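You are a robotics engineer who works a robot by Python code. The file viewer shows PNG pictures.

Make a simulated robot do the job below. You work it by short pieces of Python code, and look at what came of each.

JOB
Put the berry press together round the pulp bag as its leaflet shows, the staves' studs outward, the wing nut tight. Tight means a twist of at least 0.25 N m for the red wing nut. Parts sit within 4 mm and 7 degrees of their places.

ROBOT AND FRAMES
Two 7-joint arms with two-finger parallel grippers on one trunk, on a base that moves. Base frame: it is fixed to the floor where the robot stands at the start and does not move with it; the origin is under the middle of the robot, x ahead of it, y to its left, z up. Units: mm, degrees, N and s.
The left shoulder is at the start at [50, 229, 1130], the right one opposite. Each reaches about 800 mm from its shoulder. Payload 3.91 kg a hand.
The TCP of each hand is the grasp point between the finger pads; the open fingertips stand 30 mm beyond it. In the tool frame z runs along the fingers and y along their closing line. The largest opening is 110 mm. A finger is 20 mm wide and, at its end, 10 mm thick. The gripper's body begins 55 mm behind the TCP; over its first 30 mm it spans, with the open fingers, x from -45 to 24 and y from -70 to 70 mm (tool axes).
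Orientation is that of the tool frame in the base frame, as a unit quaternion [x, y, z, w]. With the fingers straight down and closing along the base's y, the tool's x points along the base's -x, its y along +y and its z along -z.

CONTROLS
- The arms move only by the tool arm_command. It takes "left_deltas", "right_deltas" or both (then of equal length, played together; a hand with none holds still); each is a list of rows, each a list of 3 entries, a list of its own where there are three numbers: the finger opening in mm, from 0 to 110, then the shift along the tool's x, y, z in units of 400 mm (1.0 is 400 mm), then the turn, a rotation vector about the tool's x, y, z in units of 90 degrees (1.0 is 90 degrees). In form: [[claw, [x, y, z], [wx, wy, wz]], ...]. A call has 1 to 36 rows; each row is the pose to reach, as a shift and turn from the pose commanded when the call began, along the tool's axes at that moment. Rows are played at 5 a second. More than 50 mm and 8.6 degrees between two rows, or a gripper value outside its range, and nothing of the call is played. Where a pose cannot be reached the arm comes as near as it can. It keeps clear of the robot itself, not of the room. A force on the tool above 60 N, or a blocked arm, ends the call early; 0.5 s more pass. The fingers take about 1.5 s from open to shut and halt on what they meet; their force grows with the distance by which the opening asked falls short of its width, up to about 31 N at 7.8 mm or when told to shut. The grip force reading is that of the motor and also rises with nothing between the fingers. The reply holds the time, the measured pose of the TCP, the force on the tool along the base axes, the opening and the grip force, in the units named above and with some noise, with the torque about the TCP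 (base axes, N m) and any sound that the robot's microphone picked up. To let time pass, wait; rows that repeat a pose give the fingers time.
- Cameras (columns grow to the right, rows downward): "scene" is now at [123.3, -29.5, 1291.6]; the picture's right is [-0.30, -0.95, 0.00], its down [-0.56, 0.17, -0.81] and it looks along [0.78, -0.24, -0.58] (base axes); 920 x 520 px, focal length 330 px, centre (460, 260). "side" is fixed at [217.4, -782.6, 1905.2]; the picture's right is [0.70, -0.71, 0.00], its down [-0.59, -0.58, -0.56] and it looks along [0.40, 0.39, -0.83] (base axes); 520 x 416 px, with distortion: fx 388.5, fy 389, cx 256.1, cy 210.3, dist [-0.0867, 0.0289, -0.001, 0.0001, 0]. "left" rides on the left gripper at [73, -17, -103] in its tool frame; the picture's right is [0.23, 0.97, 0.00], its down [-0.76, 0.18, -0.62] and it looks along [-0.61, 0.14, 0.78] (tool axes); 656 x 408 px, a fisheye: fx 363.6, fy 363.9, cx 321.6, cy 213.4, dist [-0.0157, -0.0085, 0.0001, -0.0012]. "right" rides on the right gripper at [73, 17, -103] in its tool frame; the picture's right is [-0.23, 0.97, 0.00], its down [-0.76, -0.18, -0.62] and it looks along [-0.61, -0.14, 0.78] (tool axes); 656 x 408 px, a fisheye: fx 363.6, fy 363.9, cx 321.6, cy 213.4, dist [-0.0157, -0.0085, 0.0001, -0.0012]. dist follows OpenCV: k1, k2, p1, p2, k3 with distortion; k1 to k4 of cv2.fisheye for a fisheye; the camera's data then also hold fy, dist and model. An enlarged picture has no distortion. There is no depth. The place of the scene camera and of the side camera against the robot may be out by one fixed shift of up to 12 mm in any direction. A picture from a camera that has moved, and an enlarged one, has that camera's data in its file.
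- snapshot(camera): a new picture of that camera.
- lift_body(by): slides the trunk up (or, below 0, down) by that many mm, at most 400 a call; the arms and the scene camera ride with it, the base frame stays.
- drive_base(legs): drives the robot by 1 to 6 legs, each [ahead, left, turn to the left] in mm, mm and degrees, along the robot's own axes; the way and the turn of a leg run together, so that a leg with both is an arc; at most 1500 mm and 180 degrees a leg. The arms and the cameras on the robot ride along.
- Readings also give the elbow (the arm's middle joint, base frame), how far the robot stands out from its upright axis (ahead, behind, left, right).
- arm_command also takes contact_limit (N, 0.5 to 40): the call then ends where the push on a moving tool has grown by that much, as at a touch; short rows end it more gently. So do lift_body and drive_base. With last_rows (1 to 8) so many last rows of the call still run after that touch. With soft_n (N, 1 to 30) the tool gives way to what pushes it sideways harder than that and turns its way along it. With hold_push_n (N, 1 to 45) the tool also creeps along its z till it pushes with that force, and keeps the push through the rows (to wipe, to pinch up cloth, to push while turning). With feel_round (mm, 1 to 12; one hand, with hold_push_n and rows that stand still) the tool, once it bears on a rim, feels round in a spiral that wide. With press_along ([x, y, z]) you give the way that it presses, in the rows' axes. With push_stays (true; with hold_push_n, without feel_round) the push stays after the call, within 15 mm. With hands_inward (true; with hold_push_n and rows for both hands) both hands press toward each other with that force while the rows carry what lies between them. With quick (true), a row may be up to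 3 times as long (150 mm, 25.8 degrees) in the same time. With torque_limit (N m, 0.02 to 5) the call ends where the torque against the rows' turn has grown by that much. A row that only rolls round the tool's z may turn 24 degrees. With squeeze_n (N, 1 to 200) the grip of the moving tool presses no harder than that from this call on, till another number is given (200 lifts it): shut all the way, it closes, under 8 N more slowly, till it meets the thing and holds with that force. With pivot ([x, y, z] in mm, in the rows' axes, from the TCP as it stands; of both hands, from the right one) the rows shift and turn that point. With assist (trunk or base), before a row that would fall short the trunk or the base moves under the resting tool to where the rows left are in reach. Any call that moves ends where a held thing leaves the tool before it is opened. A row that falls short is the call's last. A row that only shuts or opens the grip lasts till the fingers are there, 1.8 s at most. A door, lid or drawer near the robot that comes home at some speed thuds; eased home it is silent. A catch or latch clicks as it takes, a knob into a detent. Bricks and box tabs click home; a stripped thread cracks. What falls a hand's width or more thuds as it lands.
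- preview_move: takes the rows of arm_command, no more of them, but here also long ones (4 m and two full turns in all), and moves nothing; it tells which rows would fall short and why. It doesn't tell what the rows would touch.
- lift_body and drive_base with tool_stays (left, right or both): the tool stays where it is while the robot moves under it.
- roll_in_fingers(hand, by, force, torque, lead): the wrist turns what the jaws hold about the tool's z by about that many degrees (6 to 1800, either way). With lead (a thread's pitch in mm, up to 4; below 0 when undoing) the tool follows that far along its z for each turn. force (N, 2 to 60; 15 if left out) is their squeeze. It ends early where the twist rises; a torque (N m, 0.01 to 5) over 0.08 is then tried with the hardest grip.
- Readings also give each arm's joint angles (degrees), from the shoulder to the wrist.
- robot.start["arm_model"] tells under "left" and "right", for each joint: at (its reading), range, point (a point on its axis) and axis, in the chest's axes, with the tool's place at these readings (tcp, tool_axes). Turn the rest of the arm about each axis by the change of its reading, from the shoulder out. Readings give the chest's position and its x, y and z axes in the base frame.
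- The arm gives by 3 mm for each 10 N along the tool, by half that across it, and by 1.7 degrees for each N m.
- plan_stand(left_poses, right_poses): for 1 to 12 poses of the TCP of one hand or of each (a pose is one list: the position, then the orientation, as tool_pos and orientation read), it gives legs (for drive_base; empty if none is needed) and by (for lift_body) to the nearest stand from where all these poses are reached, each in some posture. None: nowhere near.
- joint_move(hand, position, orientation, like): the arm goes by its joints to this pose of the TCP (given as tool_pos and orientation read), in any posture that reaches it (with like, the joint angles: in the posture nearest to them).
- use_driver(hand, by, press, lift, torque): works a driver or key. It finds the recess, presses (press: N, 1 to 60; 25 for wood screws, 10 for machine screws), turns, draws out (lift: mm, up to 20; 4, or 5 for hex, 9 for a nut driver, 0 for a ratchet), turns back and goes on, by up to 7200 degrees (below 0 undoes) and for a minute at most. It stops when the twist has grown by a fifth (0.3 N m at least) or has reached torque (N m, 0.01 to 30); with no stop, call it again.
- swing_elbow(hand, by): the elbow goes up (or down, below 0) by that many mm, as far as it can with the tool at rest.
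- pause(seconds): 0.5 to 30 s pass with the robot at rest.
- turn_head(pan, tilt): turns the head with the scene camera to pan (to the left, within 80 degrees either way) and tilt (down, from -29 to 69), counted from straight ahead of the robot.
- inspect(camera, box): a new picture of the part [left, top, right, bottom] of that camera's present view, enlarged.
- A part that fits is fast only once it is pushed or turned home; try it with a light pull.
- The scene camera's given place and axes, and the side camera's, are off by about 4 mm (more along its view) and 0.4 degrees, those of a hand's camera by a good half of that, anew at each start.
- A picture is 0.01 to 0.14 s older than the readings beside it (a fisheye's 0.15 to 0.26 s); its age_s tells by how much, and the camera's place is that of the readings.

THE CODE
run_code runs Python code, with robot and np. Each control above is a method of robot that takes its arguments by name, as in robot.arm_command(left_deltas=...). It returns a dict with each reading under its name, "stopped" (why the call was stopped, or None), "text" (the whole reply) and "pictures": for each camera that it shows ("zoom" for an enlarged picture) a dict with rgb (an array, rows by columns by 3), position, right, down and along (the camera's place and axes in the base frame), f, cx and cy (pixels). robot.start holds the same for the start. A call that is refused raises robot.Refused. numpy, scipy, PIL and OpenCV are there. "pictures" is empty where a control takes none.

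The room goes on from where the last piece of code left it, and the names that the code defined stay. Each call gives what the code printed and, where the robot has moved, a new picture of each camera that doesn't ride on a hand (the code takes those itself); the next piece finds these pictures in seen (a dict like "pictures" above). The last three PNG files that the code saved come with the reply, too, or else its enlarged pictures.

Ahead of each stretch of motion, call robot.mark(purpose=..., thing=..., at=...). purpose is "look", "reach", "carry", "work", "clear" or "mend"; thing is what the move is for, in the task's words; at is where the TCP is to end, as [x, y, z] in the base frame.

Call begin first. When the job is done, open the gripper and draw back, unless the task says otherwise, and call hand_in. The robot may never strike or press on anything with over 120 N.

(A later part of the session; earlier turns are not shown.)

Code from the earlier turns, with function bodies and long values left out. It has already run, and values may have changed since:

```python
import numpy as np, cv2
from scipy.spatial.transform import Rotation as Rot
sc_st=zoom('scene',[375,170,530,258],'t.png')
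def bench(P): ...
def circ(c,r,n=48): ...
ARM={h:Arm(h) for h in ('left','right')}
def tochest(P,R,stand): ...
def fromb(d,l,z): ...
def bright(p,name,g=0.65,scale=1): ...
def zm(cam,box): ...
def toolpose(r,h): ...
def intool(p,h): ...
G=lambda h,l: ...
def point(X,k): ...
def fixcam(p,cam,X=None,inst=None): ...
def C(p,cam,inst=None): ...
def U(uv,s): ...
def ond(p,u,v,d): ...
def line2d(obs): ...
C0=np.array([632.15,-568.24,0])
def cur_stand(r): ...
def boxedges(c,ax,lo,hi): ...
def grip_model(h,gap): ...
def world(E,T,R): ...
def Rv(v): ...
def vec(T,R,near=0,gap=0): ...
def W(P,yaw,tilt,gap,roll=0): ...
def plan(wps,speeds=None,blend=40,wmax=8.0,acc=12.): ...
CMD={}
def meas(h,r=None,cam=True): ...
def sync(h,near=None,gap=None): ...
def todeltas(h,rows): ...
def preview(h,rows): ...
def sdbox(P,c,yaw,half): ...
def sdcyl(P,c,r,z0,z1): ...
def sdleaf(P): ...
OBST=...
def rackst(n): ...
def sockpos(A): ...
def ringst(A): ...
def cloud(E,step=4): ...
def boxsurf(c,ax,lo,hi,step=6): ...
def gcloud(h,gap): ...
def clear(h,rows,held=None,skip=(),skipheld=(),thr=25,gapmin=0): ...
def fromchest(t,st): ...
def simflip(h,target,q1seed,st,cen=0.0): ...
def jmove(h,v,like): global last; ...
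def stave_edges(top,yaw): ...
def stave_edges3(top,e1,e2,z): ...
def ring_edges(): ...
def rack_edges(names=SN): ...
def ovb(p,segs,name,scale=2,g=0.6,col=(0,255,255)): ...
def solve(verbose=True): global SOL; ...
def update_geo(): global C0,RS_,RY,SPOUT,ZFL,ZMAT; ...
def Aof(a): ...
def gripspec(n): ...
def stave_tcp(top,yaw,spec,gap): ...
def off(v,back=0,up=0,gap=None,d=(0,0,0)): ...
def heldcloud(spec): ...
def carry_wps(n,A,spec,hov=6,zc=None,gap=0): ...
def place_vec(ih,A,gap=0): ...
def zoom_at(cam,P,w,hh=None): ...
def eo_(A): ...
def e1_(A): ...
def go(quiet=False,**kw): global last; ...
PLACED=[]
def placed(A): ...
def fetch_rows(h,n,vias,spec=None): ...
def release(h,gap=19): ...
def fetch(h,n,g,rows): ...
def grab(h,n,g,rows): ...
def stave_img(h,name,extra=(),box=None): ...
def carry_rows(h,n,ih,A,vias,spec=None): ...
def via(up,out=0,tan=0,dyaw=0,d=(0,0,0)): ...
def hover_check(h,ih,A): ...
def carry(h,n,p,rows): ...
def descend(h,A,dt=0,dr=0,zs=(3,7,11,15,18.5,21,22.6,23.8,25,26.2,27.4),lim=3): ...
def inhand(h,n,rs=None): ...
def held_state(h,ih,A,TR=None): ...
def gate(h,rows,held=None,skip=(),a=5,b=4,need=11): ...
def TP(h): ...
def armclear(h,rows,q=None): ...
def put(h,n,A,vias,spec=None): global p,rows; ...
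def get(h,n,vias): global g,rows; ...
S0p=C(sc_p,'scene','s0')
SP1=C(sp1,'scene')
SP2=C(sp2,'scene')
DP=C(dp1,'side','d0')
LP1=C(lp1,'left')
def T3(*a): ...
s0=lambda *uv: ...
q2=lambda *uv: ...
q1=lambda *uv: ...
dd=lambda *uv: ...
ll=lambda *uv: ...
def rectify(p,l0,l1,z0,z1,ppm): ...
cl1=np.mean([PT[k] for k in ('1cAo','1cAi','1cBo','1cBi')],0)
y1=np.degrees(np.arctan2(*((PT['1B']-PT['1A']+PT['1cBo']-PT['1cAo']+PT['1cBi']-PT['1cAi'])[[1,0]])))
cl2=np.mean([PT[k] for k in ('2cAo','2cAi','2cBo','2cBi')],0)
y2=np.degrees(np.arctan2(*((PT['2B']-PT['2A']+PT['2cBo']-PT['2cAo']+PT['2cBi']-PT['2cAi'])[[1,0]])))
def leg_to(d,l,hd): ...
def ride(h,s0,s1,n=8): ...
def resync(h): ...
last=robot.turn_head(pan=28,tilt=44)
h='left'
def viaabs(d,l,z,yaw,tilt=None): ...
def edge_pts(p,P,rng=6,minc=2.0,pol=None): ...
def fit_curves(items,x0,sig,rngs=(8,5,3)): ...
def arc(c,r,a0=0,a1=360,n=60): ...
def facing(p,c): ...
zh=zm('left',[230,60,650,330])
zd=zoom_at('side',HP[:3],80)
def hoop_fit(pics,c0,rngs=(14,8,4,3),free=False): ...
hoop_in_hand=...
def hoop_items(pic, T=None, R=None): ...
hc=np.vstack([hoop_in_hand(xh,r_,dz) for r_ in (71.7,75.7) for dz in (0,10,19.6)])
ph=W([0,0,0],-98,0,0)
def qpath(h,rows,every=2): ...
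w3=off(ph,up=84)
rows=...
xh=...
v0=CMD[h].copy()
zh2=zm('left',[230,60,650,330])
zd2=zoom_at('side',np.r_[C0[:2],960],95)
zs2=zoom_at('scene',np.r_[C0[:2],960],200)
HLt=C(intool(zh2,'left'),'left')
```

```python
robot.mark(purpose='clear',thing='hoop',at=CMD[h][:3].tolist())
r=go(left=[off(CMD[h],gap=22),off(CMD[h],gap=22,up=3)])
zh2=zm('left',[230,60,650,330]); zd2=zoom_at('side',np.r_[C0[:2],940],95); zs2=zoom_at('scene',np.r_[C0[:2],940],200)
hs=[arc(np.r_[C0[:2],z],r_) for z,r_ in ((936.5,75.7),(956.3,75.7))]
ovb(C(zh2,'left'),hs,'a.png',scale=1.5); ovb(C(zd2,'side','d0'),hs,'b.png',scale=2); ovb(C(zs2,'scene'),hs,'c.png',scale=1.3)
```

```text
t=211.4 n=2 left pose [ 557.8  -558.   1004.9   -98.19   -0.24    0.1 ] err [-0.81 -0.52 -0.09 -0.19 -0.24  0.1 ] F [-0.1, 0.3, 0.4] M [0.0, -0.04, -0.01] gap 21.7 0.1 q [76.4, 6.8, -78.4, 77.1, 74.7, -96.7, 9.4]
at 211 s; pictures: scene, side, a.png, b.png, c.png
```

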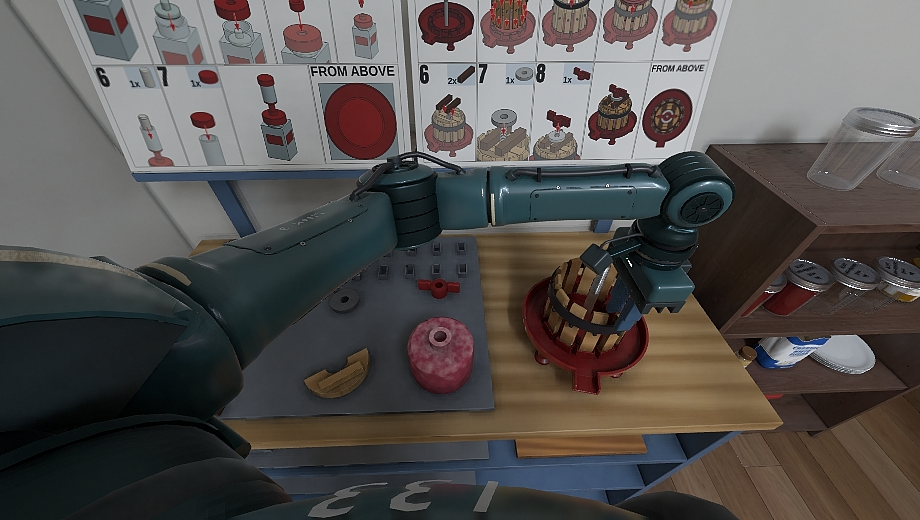

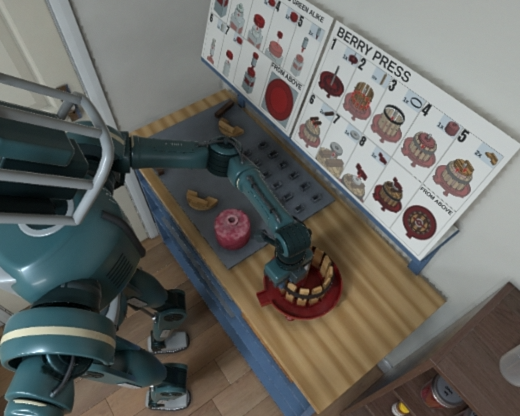

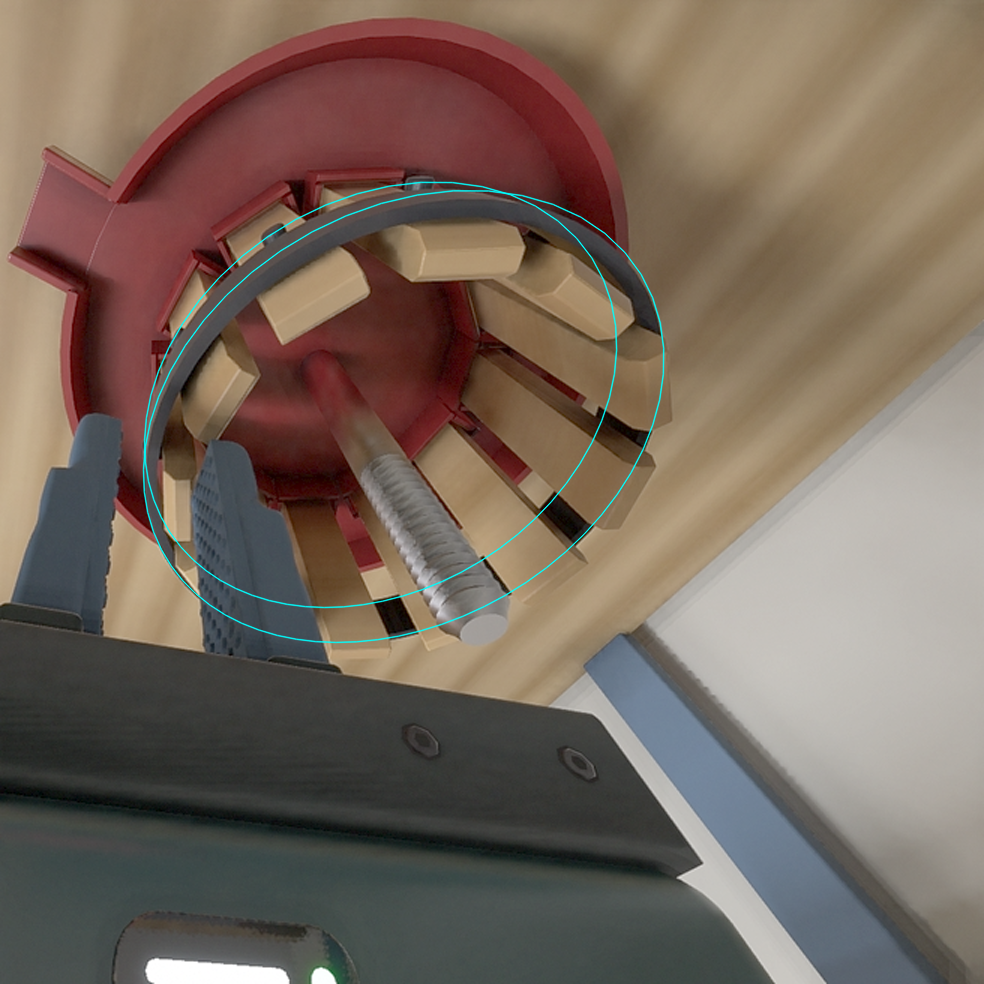

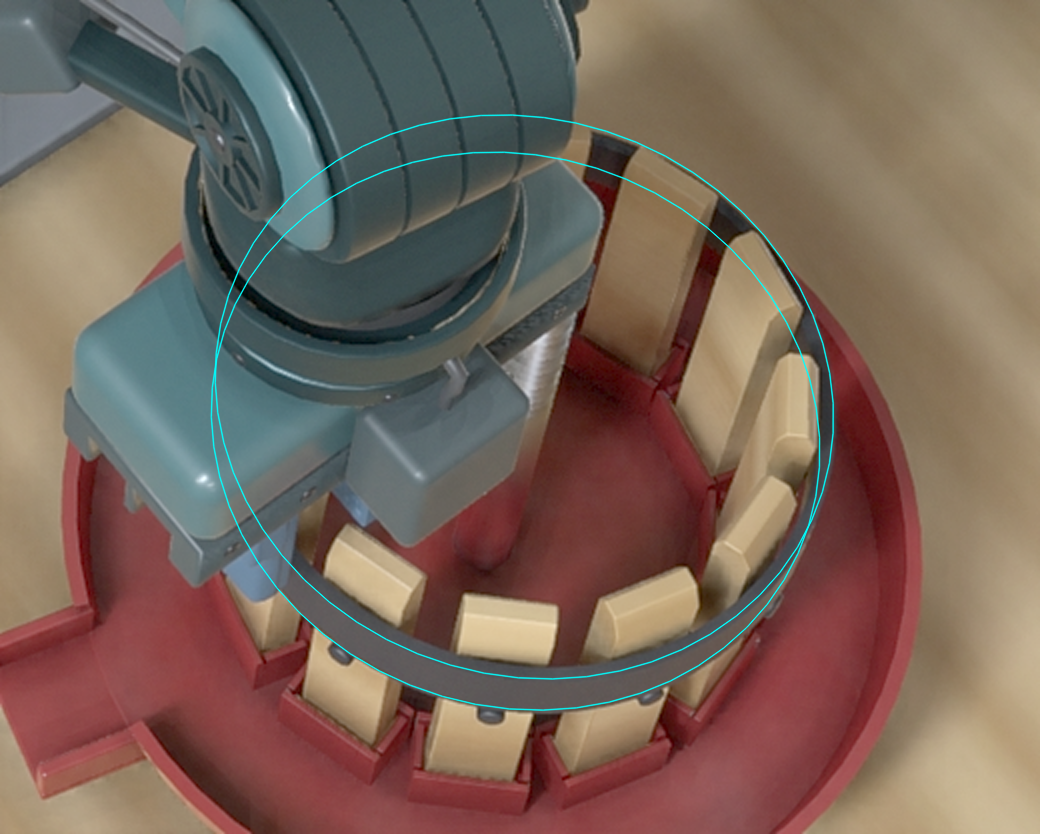

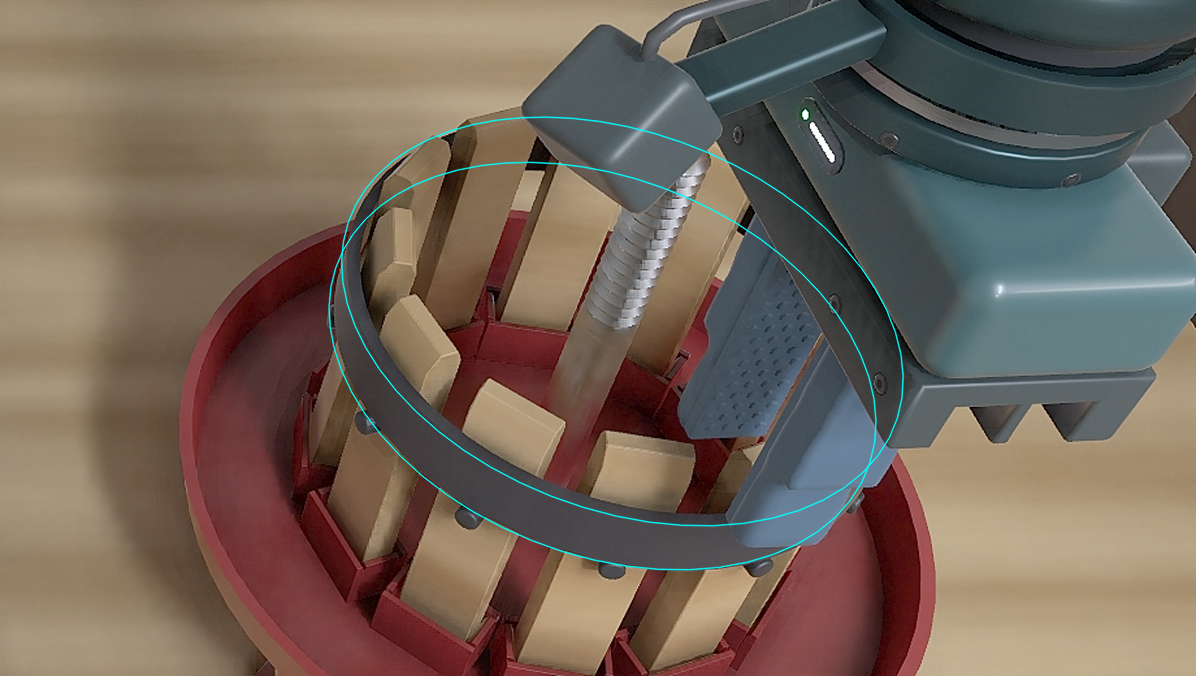

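```python
bs=zoom_at('scene',[611.5,-298.5,885],150); bd=zoom_at('side',[611.5,-298.5,885],66)
BS=C(bs,'scene'); BD=C(bd,'side','d0'); SB0=C(sc_st,'scene','s0')
items=[]
for p_ in (BS,BD,SP2):
    a=facing(p_,np.array([611.5,-298.5,900]))
    items+=[(p_,lambda x,a=a:arc([x[0],x[1],x[2]],x[3])),(p_,lambda x,a=a:arc([x[0],x[1],x[2]],x[4]))]
BG=fit_curves(items,[611.5,-298.5,926.3,16.5,9.5],[3,3,3,3,3],rngs=(6,4,3))
items=[]
for p_ in (BS,BD,SP2):
    a=facing(p_,np.array([611.5,-298.5,900]))
    items+=[(p_,lambda x,a=a:arc([BG[0],BG[1],x[0]],x[1],a-70,a+70)),(p_,lambda x,a=a:arc([BG[0],BG[1],x[2]],x[3],a-100,a+100))]
BG2=fit_curves(items,[832,52,911,47],[2,5,5,5],rngs=(14,8,4,3))
sg=[arc(BG[:3],BG[3]),arc(BG[:3],BG[4]),arc([*BG[:2],BG2[0]],BG2[1]),arc([*BG[:2],BG2[2]],BG2[3]),arc([*BG[:2],BG2[2]],BG[3]),arc([*BG[:2],BG2[2]-6],54)]
ovb(BS,sg,'a.png',scale=1.4); ovb(BD,sg,'b.png',scale=2)
```

```text
fit [ 611.72 -298.61  925.93   18.02   10.45] med res 0.25 n 365
fit [836.69  53.77 910.96  47.99] med res 0.27 n 299
at 211 s; pictures: a.png, b.png
```

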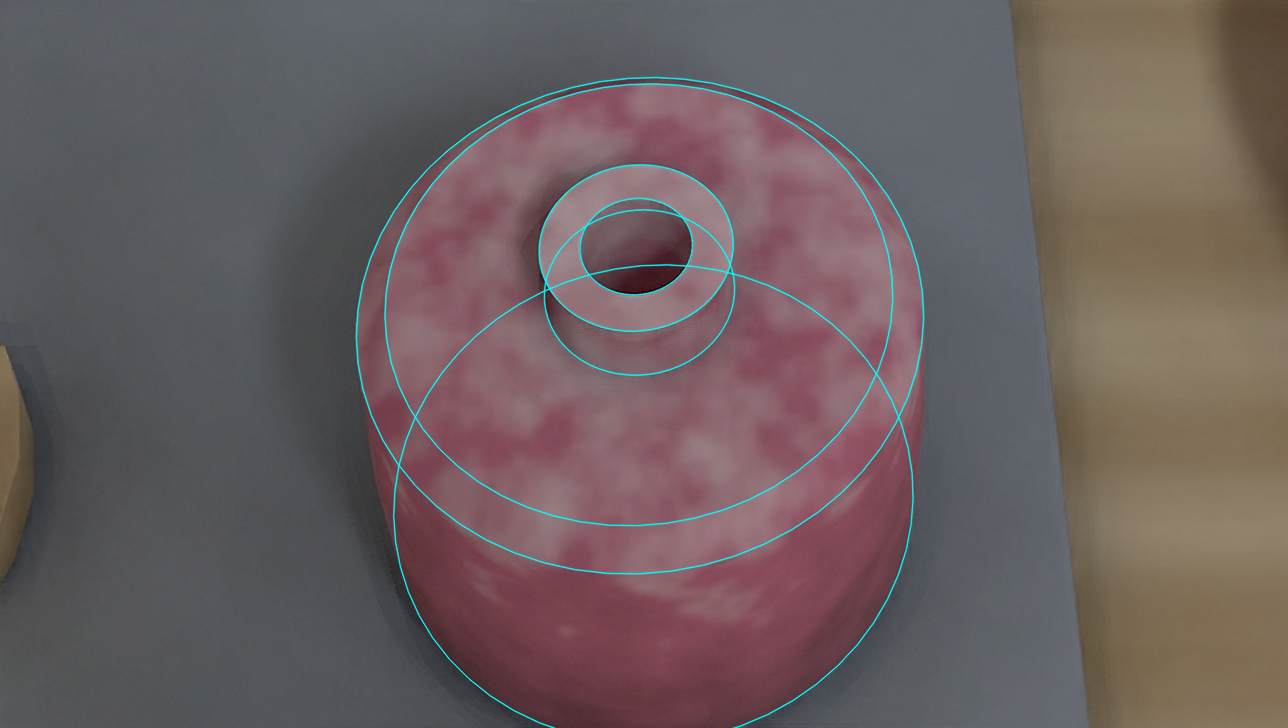

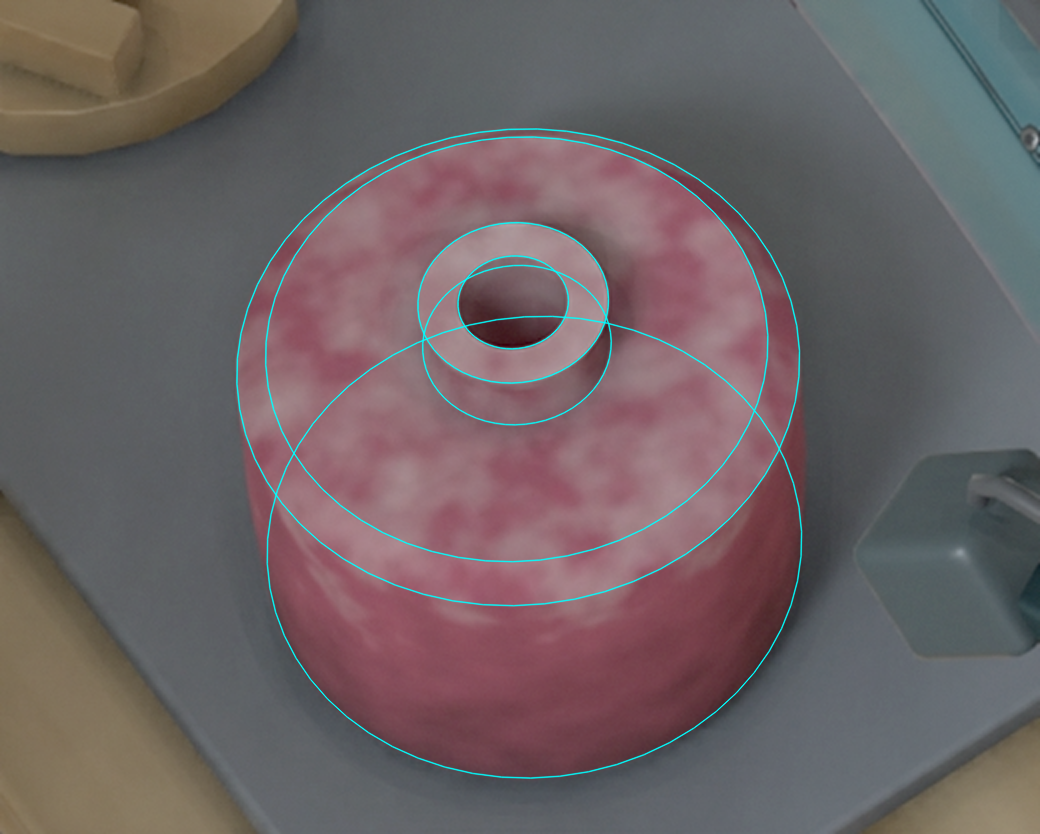

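```python
OBST['hoopset']=lambda P:np.maximum(sdcyl(P,C0,76,936,957),71.5-np.linalg.norm(P[:,:2]-C0[:2],axis=1))
def bagpose(c,zbot,yaw,tilt,gap):
    v=W([0,0,0],yaw,tilt,gap); v[:3]=np.array([c[0],c[1],zbot+80+1.5+10*np.sin(np.radians(tilt))])-30*Rv(v)[:,2]; return v
for tilt in (12,20):
    gb=bagpose(BG,831,-75,tilt,56); pb=bagpose(C0,861.3,-75,tilt,0)
    rowsA=plan([CMD[h],off(CMD[h],up=45,gap=30),off(gb,up=85),off(gb,up=18)],[20,40,22],blend=[25,50])
    rowsB=plan([off(gb,gap=0),off(gb,up=175,gap=0,d=(5,-30,0)),off(pb,up=182),off(pb,up=166)],[30,30,10],blend=[70,12],acc=5)
    qpath(h,np.vstack([rowsA,[gb],rowsB]),4)
bagc=np.vstack([arc([0,0,z],r_,n=40) for z,r_ in ((0,48),(6,55),(40,55),(74,55),(80,48))]); bagc=(bagc+np.r_[BG[:2],831]-gb[:3])@Rv(gb)
```

```text
0 [ 641. -460. 1013.] [-98.   0.] [ 77.   7. -78.  78.  75. -97.  10.] dq 1.0 0.0
4 [ 644. -368. 1043.] [-90.   4.] [ 77.  26. -75. 103.  79. -98.  24.] dq 10.0 0.0
8 [ 648. -216. 1028.] [-77.  11.] [ 69.  60. -71. 132.  77. -88.  32.] dq 9.0 0.0
12 [ 649. -191.  962.] [-75.  12.] [ 60.  66. -76. 132.  65. -78.  31.] dq 1.0 0.0
16 [ 651. -195.  970.] [-75.  12.] [ 61.  65. -75. 132.  67. -79.  31.] dq 2.0 0.0
20 [ 656. -211. 1064.] [-75.  12.] [ 73.  61. -68. 132.  82. -91.  33.] dq 5.0 0.0
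24 [ 675. -292. 1131.] [-75.  12.] [ 85.  43. -68. 116.  87. -99.  35.] dq 5.0 0.0
28 [ 700. -400. 1148.] [-75.  12.] [ 90.  24. -72.  91.  84. -97.  30.] dq 6.0 0.0
32 [ 712. -453. 1144.] [-75.  12.] [ 92.  15. -75.  77.  83. -95.  26.] dq 1.0 0.0
0 [ 641. -460. 1013.] [-98.   0.] [ 77.   7. -78.  78.  75. -97.  10.] dq 1.0 0.0
4 [ 643. -367. 1043.] [-90.   7.] [ 76.  28. -74. 106.  78. -96.  24.] dq 10.0 0.0
8 [ 647. -213. 1028.] [-77.  18.] [ 65.  65. -69. 136.  72. -81.  31.] dq 10.0 0.0
12 [ 648. -187.  962.] [-75.  20.] [ 55.  71. -75. 136.  59. -68.  31.] dq 1.0 0.0
16 [ 649. -191.  970.] [-75.  20.] [ 56.  70. -74. 136.  61. -70.  31.] dq 2.0 0.0
20 [ 654. -207. 1064.] [-75.  20.] [ 69.  67. -65. 137.  78. -83.  32.] dq 5.0 0.0
24 [ 674. -288. 1131.] [-75.  20.] [ 81.  48. -64. 122.  83. -93.  36.] dq 6.0 0.0
28 [ 698. -397. 1148.] [-75.  20.] [ 87.  28. -69.  99.  79. -93.  33.] dq 6.0 0.0
32 [ 710. -449. 1145.] [-75.  20.] [ 89.  20. -72.  86.  78. -90.  29.] dq 1.0 0.0
at 211 s; pictures: none, as the robot has not moved
```

```python
gb=bagpose(BG,831,-75,12,58)
rows=plan([CMD[h],off(CMD[h],up=45,gap=30),off(gb,up=90),off(gb,up=20)],[20,34,18],blend=[25,50],acc=7)
print(armclear(h,rows))
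if gate(h,rows,a=3,b=3,need=8):
    robot.mark(purpose='reach',thing='pulp bag',at=gb[:3].tolist())
    r=go(left=rows)
    if np.linalg.norm(toolpose(r,h)[0]-CMD[h][:3])<4:
        r=go(left=[off(gb,up=z) for z in (15,10,5,1.5,0)],contact_limit=4)
        if not r['stopped']:
            r=go(left=[off(gb,gap=0)])
    zb=zm('left',[170,0,500,300]); ovb(C(zb,'left'),sg,'a.png',scale=1.5)
```

```text
({}, 10, array([ 61.,  66., -77., 132.,  66., -78.,  31.]), array([ 645.,  145., 1167.]))
gate True 16 {'r-83': (9.5, 0.0), 'r-113': (9.5, 0.0), 'hoopset': (23.2, 0.0), 'bag': (5.5, 15.0)} mid {} every row is in reach
t=215.2 n=16 left pose [ 610.4  -292.5   964.8   -75.05   11.71   -0.02] err [ 0.29  0.08  0.88 -0.05 -0.29 -0.02] F [0.1, -0.4, -0.3] M [-0.02, -0.01, -0.01] gap 57.0 0.1 q [55.1, 64.6, -70.5, 132.1, 65.1, -80.2, 29.7]
t=216.5 n=5 left pose [ 610.7  -292.2   943.7   -75.07   11.73   -0.18] err [ 0.59  0.38 -0.22 -0.07 -0.27 -0.18] F [0.0, -0.1, 0.1] M [-0.03, -0.02, -0.01] gap 57.0 0.1 q [54.6, 64.3, -74.2, 130.8, 62.0, -77.1, 30.1]
t=217.3 n=1 left pose [ 611.1  -292.2   943.7   -75.07   11.73   -0.18] err [ 0.99  0.38 -0.22 -0.07 -0.27 -0.18] F [2.0, -0.6, 0.1] M [-0.03, 0.04, -0.01] gap 33.5 30.9 q [54.6, 64.3, -74.2, 130.8, 61.9, -77.1, 30.1]
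at 217 s; pictures: scene, side, a.png
```

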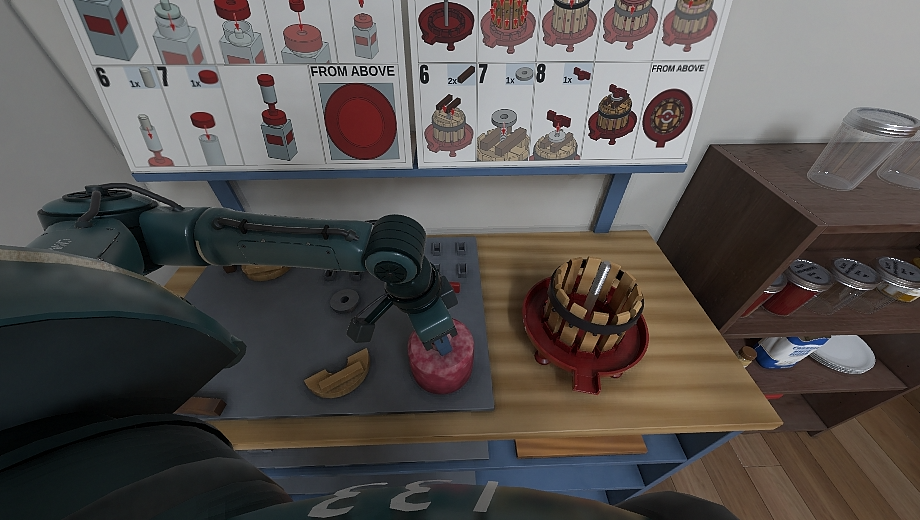

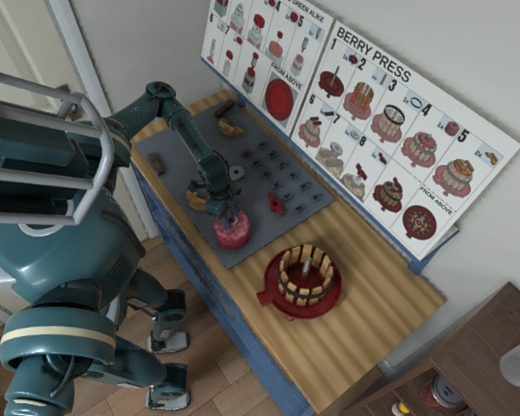

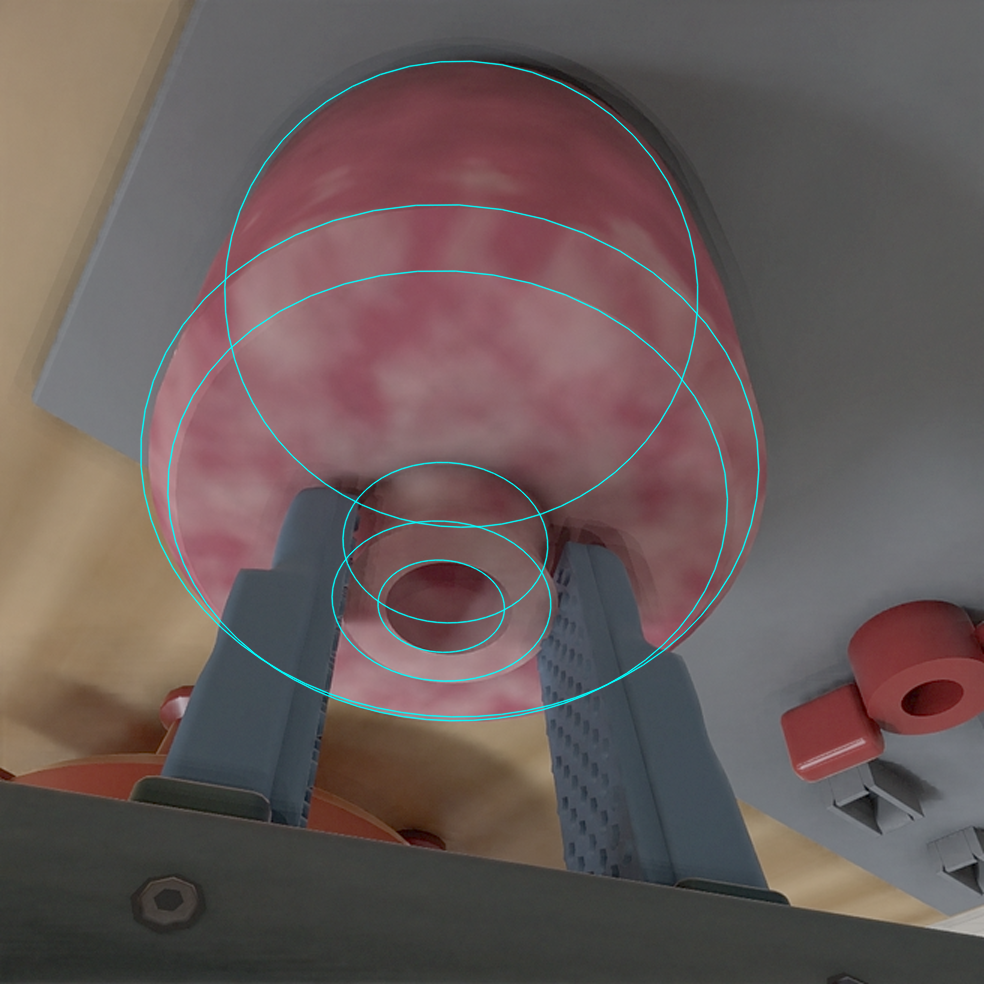

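```python
pb=bagpose(C0,861.3,-75,12,0)
robot.mark(purpose='carry',thing='pulp bag',at=pb[:3].tolist())
r=go(left=[off(gb,up=z,gap=0) for z in (2,6,13,21,28,32,32)])
def bag_in_hand(x,r_,z,a0=0,a1=360):
    # bag frame: origin at neck top centre, z up; x: offsets in the level frame of the grasp, tilts
    P=Rot.from_euler('xy',x[3:5],degrees=True).apply(arc([0,0,z],r_,a0,a1))+x[:3]
    v=bagpose([0,0],-95,0,12,0); return (P-v[:3])@Rv(v)
def bag_items(pic):
    return [(pic,lambda x:bag_in_hand(x,10.45,0)),(pic,lambda x:bag_in_hand(x,18,0,-50,50)),(pic,lambda x:bag_in_hand(x,53.8,-89.3,130,230)),(pic,lambda x:bag_in_hand(x,54,-21,60,105)),(pic,lambda x:bag_in_hand(x,54,-21,255,300)),(pic,lambda x:bag_in_hand(x,48,-15,-60,60))]
def bag_segs(x): return [bag_in_hand(x,r_,z) for r_,z in ((10.45,0),(18,0),(48,-15),(54,-21),(53.8,-89.3))]
xb0=fit_curves(bag_items(C(intool(zb,'left'),'left')),[0,0,0,0,0],[2,2,2,2,2],rngs=(8,4,3))
zb2=zm('left',[170,0,500,300]); Bt=C(intool(zb2,'left'),'left')
xb=fit_curves(bag_items(Bt),xb0,[2,2,2,2,2],rngs=(8,4,3)); ovb(Bt,bag_segs(xb),'a.png',scale=1.5)
```

```text
t=218.8 n=7 left pose [ 609.7  -293.2   975.9   -75.23   11.73   -0.2 ] err [-0.41 -0.62 -0.02 -0.23 -0.27 -0.2 ] F [-0.5, -0.2, -6.0] M [0.06, -0.02, 0.01] gap 33.6 31.2 q [58.0, 64.7, -71.3, 132.8, 67.1, -81.1, 30.4]
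fit [-0.25  0.17 -0.07 -0.17  0.02] med res 0.24 n 331
fit [-0.26  0.12 -0.07 -0.18 -0.01] med res 0.24 n 328
at 219 s; pictures: scene, side, a.png
```

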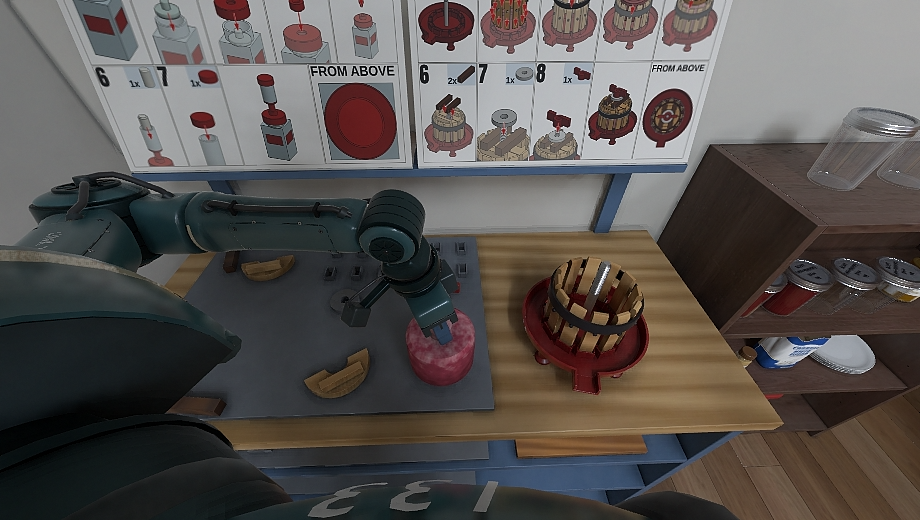

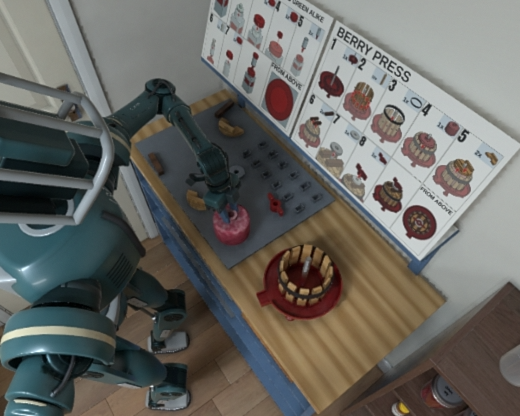

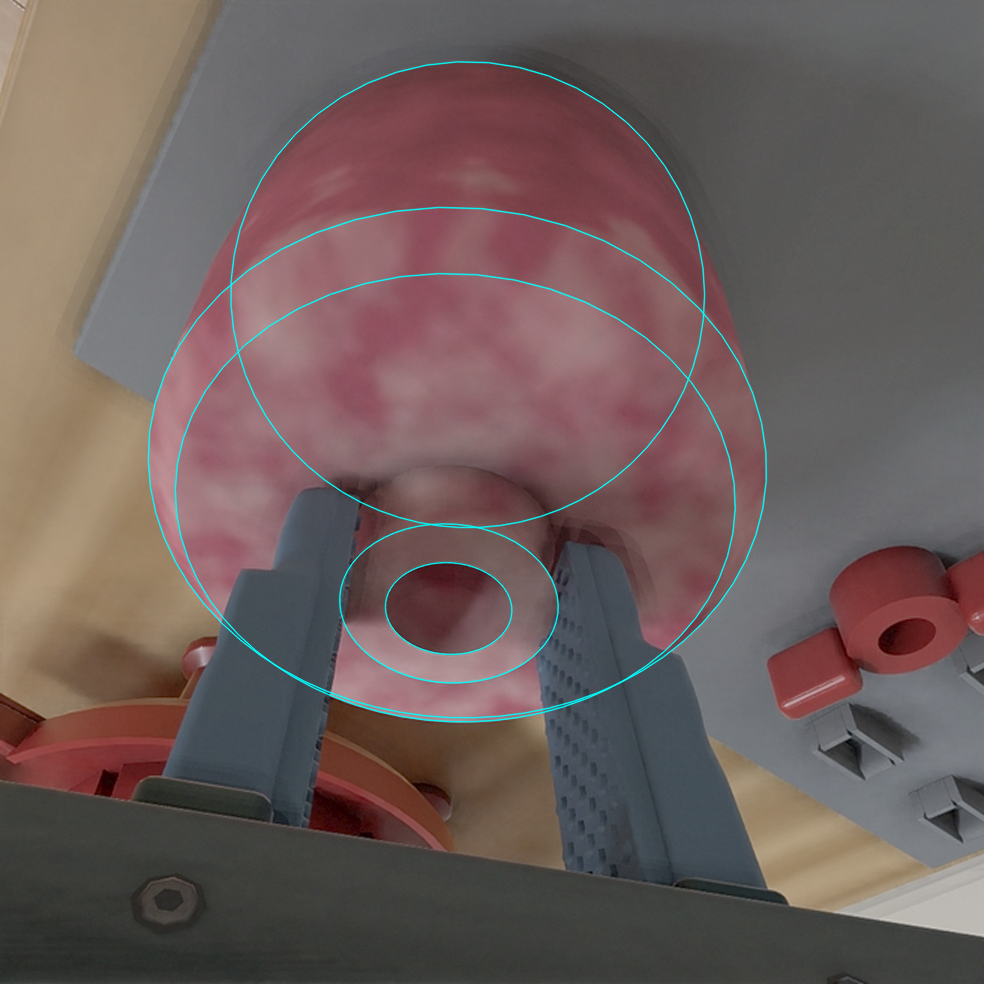

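```python
OBST.pop('bag')
bagc=np.vstack([bag_in_hand(xb,r_,z) for z,r_ in ((-95,12),(-95,24),(-95,36),(-95,48),(-89,55),(-55,55),(-21,55))])
rows=plan([CMD[h],off(gb,up=195,gap=0,d=(4,-35,0)),off(pb,up=183),off(pb,up=167.5)],[30,30,9],blend=[70,14],acc=5)
print(armclear(h,rows))
if gate(h,rows,bagc,[],2,5,need=12):
    r=go(left=np.vstack([rows,rows[-1:]]))
    zb2=zm('left',[170,0,500,300]); Bt=C(intool(zb2,'left'),'left'); xb=fit_curves(bag_items(Bt),xb,[2,2,2,2,2],rngs=(6,4,3))
    T,R=TP(h); print('bore mouth rel rod',T+R@bag_in_hand(xb,0,-95)[0]-point(SOL,'rod'))
    zd2=zoom_at('side',np.r_[C0[:2],1020],120); zs2=zoom_at('scene',np.r_[C0[:2],1020],280)
    ex=world(bag_segs(xb),T,R)+[circ(point(SOL,'rod'),5)]+hs
    ovb(C(zd2,'side','d0'),ex,'b.png',scale=2); ovb(C(zs2,'scene'),ex,'c.png',scale=1.3); ovb(C(zb2,'left'),ring_edges()+hs,'a.png',scale=1.3)
```

```text
({}, 11, array([ 91.,  15., -74.,  77.,  82., -95.,  26.]), array([ 688., -128., 1246.]))
gate True 19 {'held:rod': (10.4, 18.0)} mid {'held:rod': (20.9, 11.0)} every row is in reach
t=223.1 n=20 left pose [ 629.6  -561.5  1140.3   -75.04   11.94    0.09] err [-0.3   0.07 -1.42 -0.04 -0.06  0.09] F [-0.4, -0.5, -5.4] M [0.06, 0.0, 0.01] gap 33.6 31.3 q [90.0, 14.2, -72.3, 77.0, 80.6, -96.4, 25.4]
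fit [-0.23  0.11 -0.06 -0.18 -0.  ] med res 0.24 n 319
bore mouth rel rod [-0.6   0.52  7.74]
at 223 s; pictures: scene, side, b.png, c.png, a.png
```

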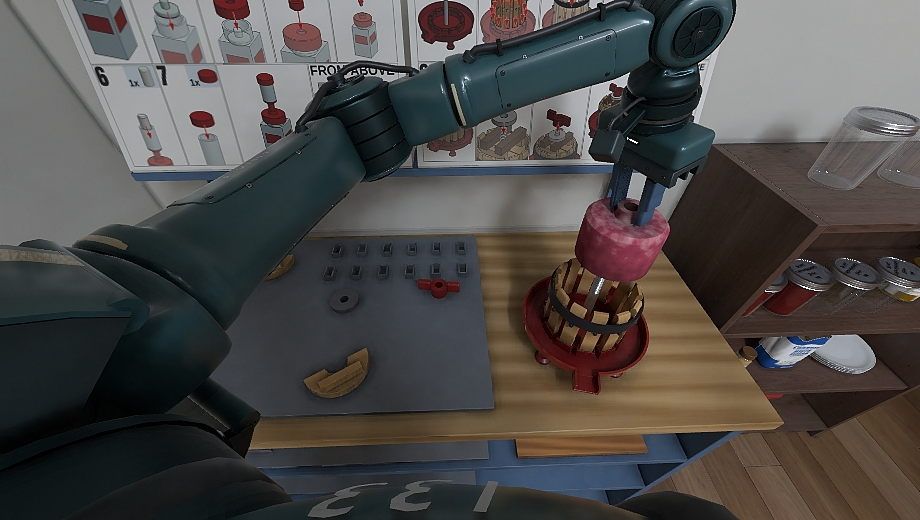

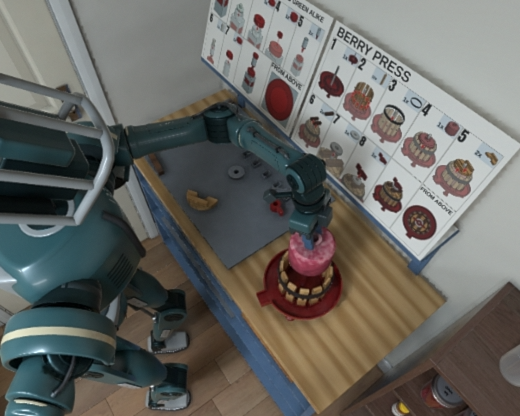

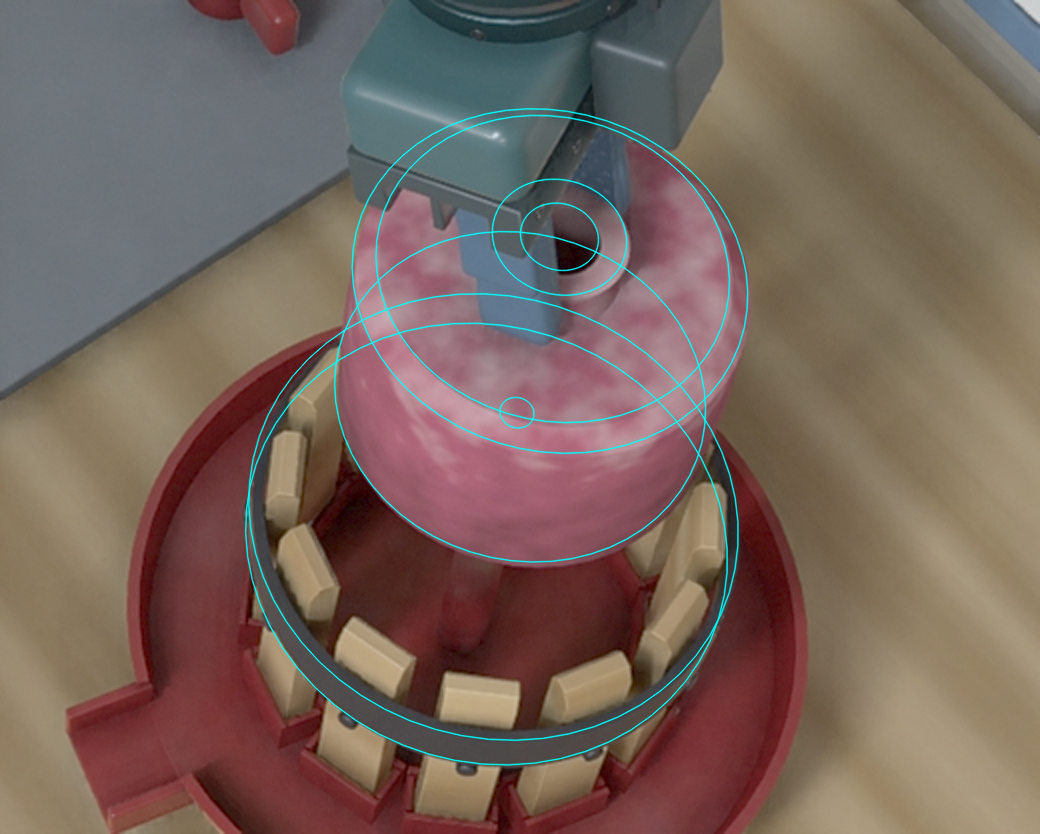

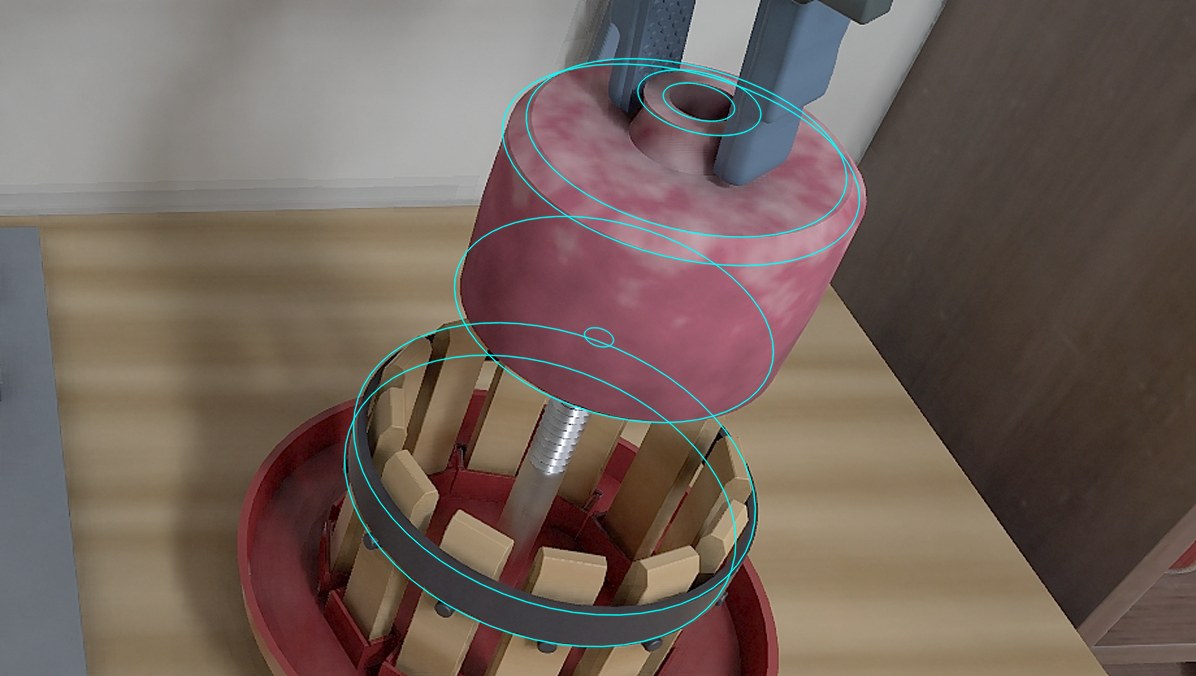

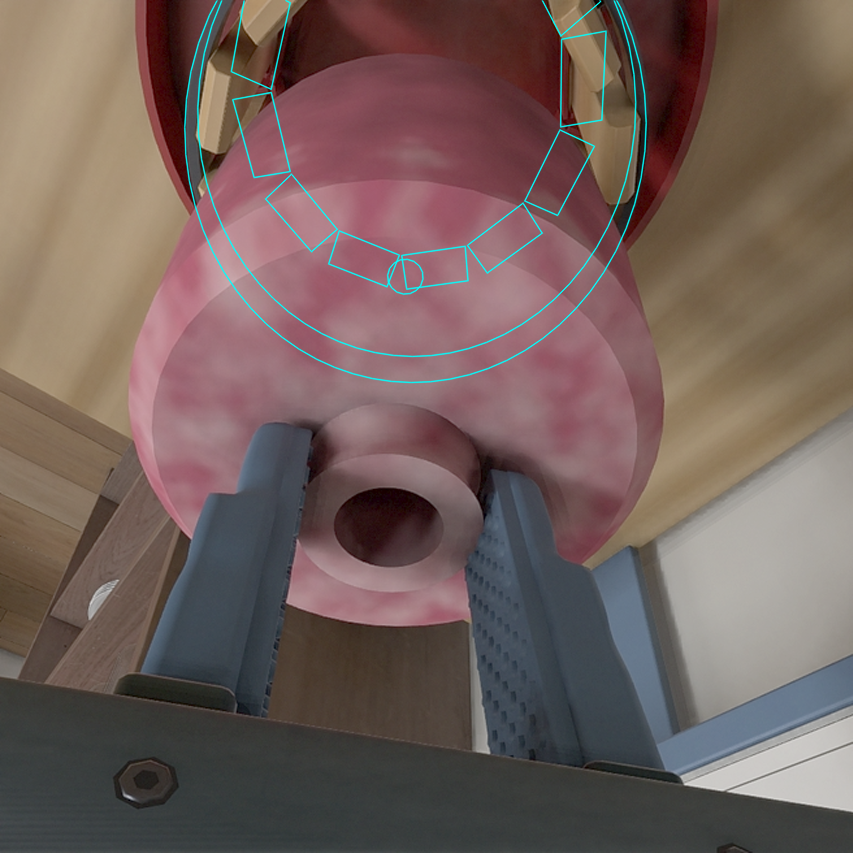

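```python
ups=[164,160,156,152,147]+list(np.arange(141,10,-6.5))+[7,4,2,0.7,-0.6,-1.9,-3.2]
print(len(ups))
r=go(left=[off(pb,up=u) for u in ups],contact_limit=4)
T,R=TP(h); print('bag bottom',T+R@bag_in_hand(xb,0,-95)[0]-np.r_[C0[:2],0])
zb2=zm('left',[150,0,520,330]); Bt=C(intool(zb2,'left'),'left'); fit_curves(bag_items(Bt)[:2],xb,[2,2,2,.5,.5],rngs=(6,4,3)); bright(zb2,'a.png',scale=1.5)
```

```text
33
t=231.6 n=33 left pose [ 630.   -562.3   972.8   -75.05   11.87    0.  ] err [ 0.1  -0.73  0.01 -0.05 -0.13  0.  ] F [0.2, -0.6, -4.6] M [0.09, -0.04, 0.01] gap 33.6 31.1 q [74.3, 15.6, -80.3, 77.8, 69.1, -81.1, 25.2]
  >> ["stopped in row 33 (left hand): the force on the tool changed by as much as was asked; the commanded pose now lies on the row's line, as far along as the tool got"]
bag bottom [ -0.53   0.11 859.89]
fit [-0.58  0.06  0.25 -0.3   0.04] med res 0.34 n 106
at 232 s; pictures: scene, side, a.png
```

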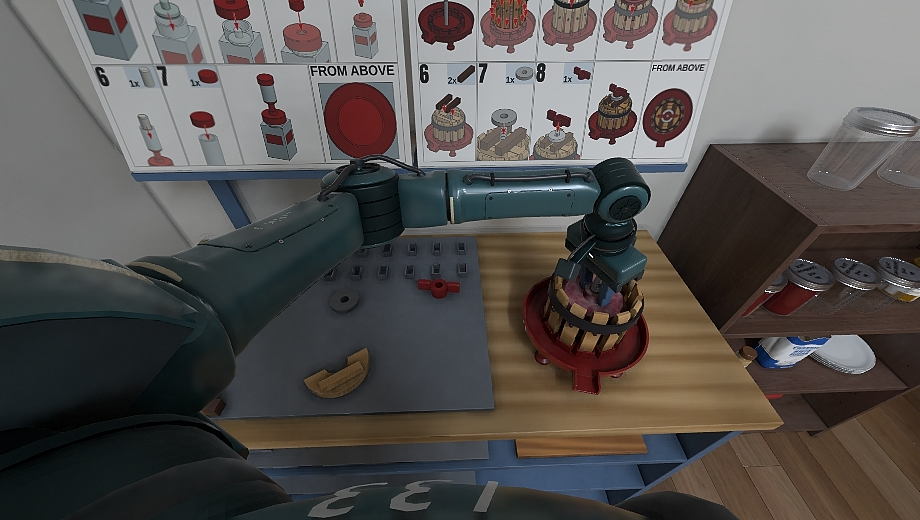

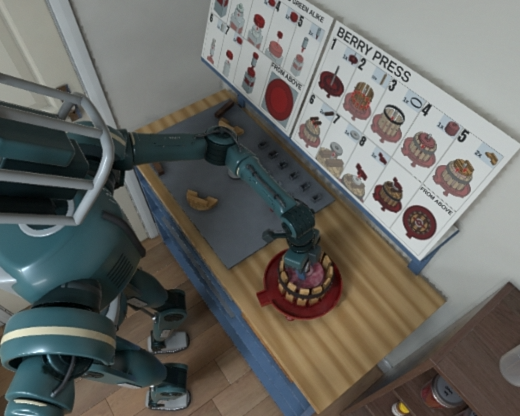

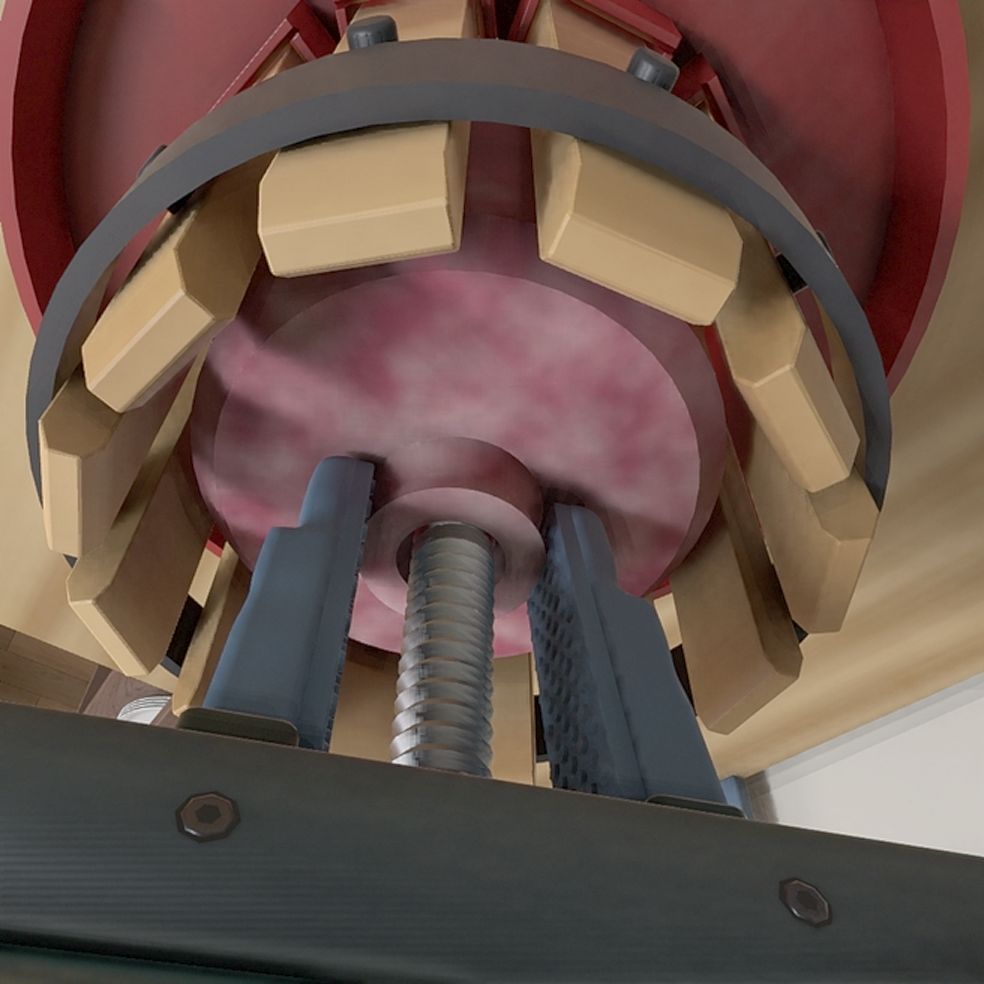

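```python
def seg(a,b,n=25,m=0.08): return np.linspace(np.array(a,float),np.array(b,float),n+2)[1:-1] if m==0 else np.array(a,float)+np.linspace(m,1-m,n)[:,None]*(np.array(b,float)-np.array(a,float))
BD_=dict(R=56,rn=20,v0=1.5,c0=29,c1=43,L=35.3,t=16,hc=16)
def board_edges(D=BD_):
    # local: x=u, y=v, z up from underside
    R_,rn,v0,c0,c1,L,t,hc=[D[k] for k in ('R','rn','v0','c0','c1','L','t','hc')]; z=t+hc
    return {'sA':seg([-R_,v0,t],[-rn,v0,t]),'sB':seg([rn,v0,t],[R_,v0,t]),'ci':seg([-L,c0,z],[L,c0,z]),'co':seg([-L,c1,z],[L,c1,z]),'eA':seg([-L,c0,z],[-L,c1,z],12,.15),'eB':seg([L,c0,z],[L,c1,z],12,.15),
     'bot':arc([0,0,0],R_-.3,25,155),'top':arc([0,0,t],R_-.3,5,175),'cob':seg([-L,c1,t],[L,c1,t]),'notch':arc([0,0,t],rn,8,172,30)}
def place_local(P,c,vdir,z0): return Rot.from_euler('z',vdir-90,degrees=True).apply(P)+np.array([c[0],c[1],z0])
sb2=zoom_at('scene',cl2,130); SB2=C(sb2,'scene')
keys=('R','rn','c0','c1','L','t','hc')
def mk(k): return lambda x:place_local(board_edges(dict(BD_,**dict(zip(keys,x[4:]))))[k],x[:2],x[2],x[3])
v2=y2-90; c2=cl2[:2]-36*e1_(v2)[:2]
items=[(p_,mk(k)) for p_ in (SB2,SP2,DP,S0p) for k in ('sA','sB','ci','co','eA','eB','bot','top')]+[(p_,mk('notch')) for p_ in (SB2,SP2)]
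B2=fit_curves(items,[*c2,v2,831]+[BD_[k] for k in keys],[3,3,3,1]+[1]*7,rngs=(7,4,3))
BD_.update(dict(zip(keys,B2[4:])))
ovb(SB2,[place_local(e,B2[:2],B2[2],B2[3]) for e in board_edges().values()],'a.png',scale=1.5)
v1=y1-90; c1=cl1[:2]-36*e1_(v1)[:2]
def mk1(k): return lambda x:place_local(board_edges()[k],x[:2],x[2],x[3])
HL3=C(zh,'left')
items=[(p_,mk1(k)) for p_ in (LP1,S0p,SP1) for k in ('sA','sB','ci','co','eA','eB','bot','top')]+[(C(zd,'side','d0'),mk1(k)) for k in ('sA','sB','ci','co','eA','eB','bot','top')]
B1=fit_curves(items,[*c1,v1,831.5],[3,3,3,1],rngs=(9,5,3))
ovb(LP1,[place_local(e,B1[:2],B1[2],B1[3]) for e in board_edges().values()],'b.png',scale=1.5)
```

```text
fit [ 645.68 -115.91 -157.55  832.52   56.07   20.08   29.47   43.47   34.99
   14.97   15.86] med res 0.48 n 1029
fit [ 949.3    58.4  -175.    833.52] med res 0.41 n 747
at 232 s; pictures: a.png, b.png
```

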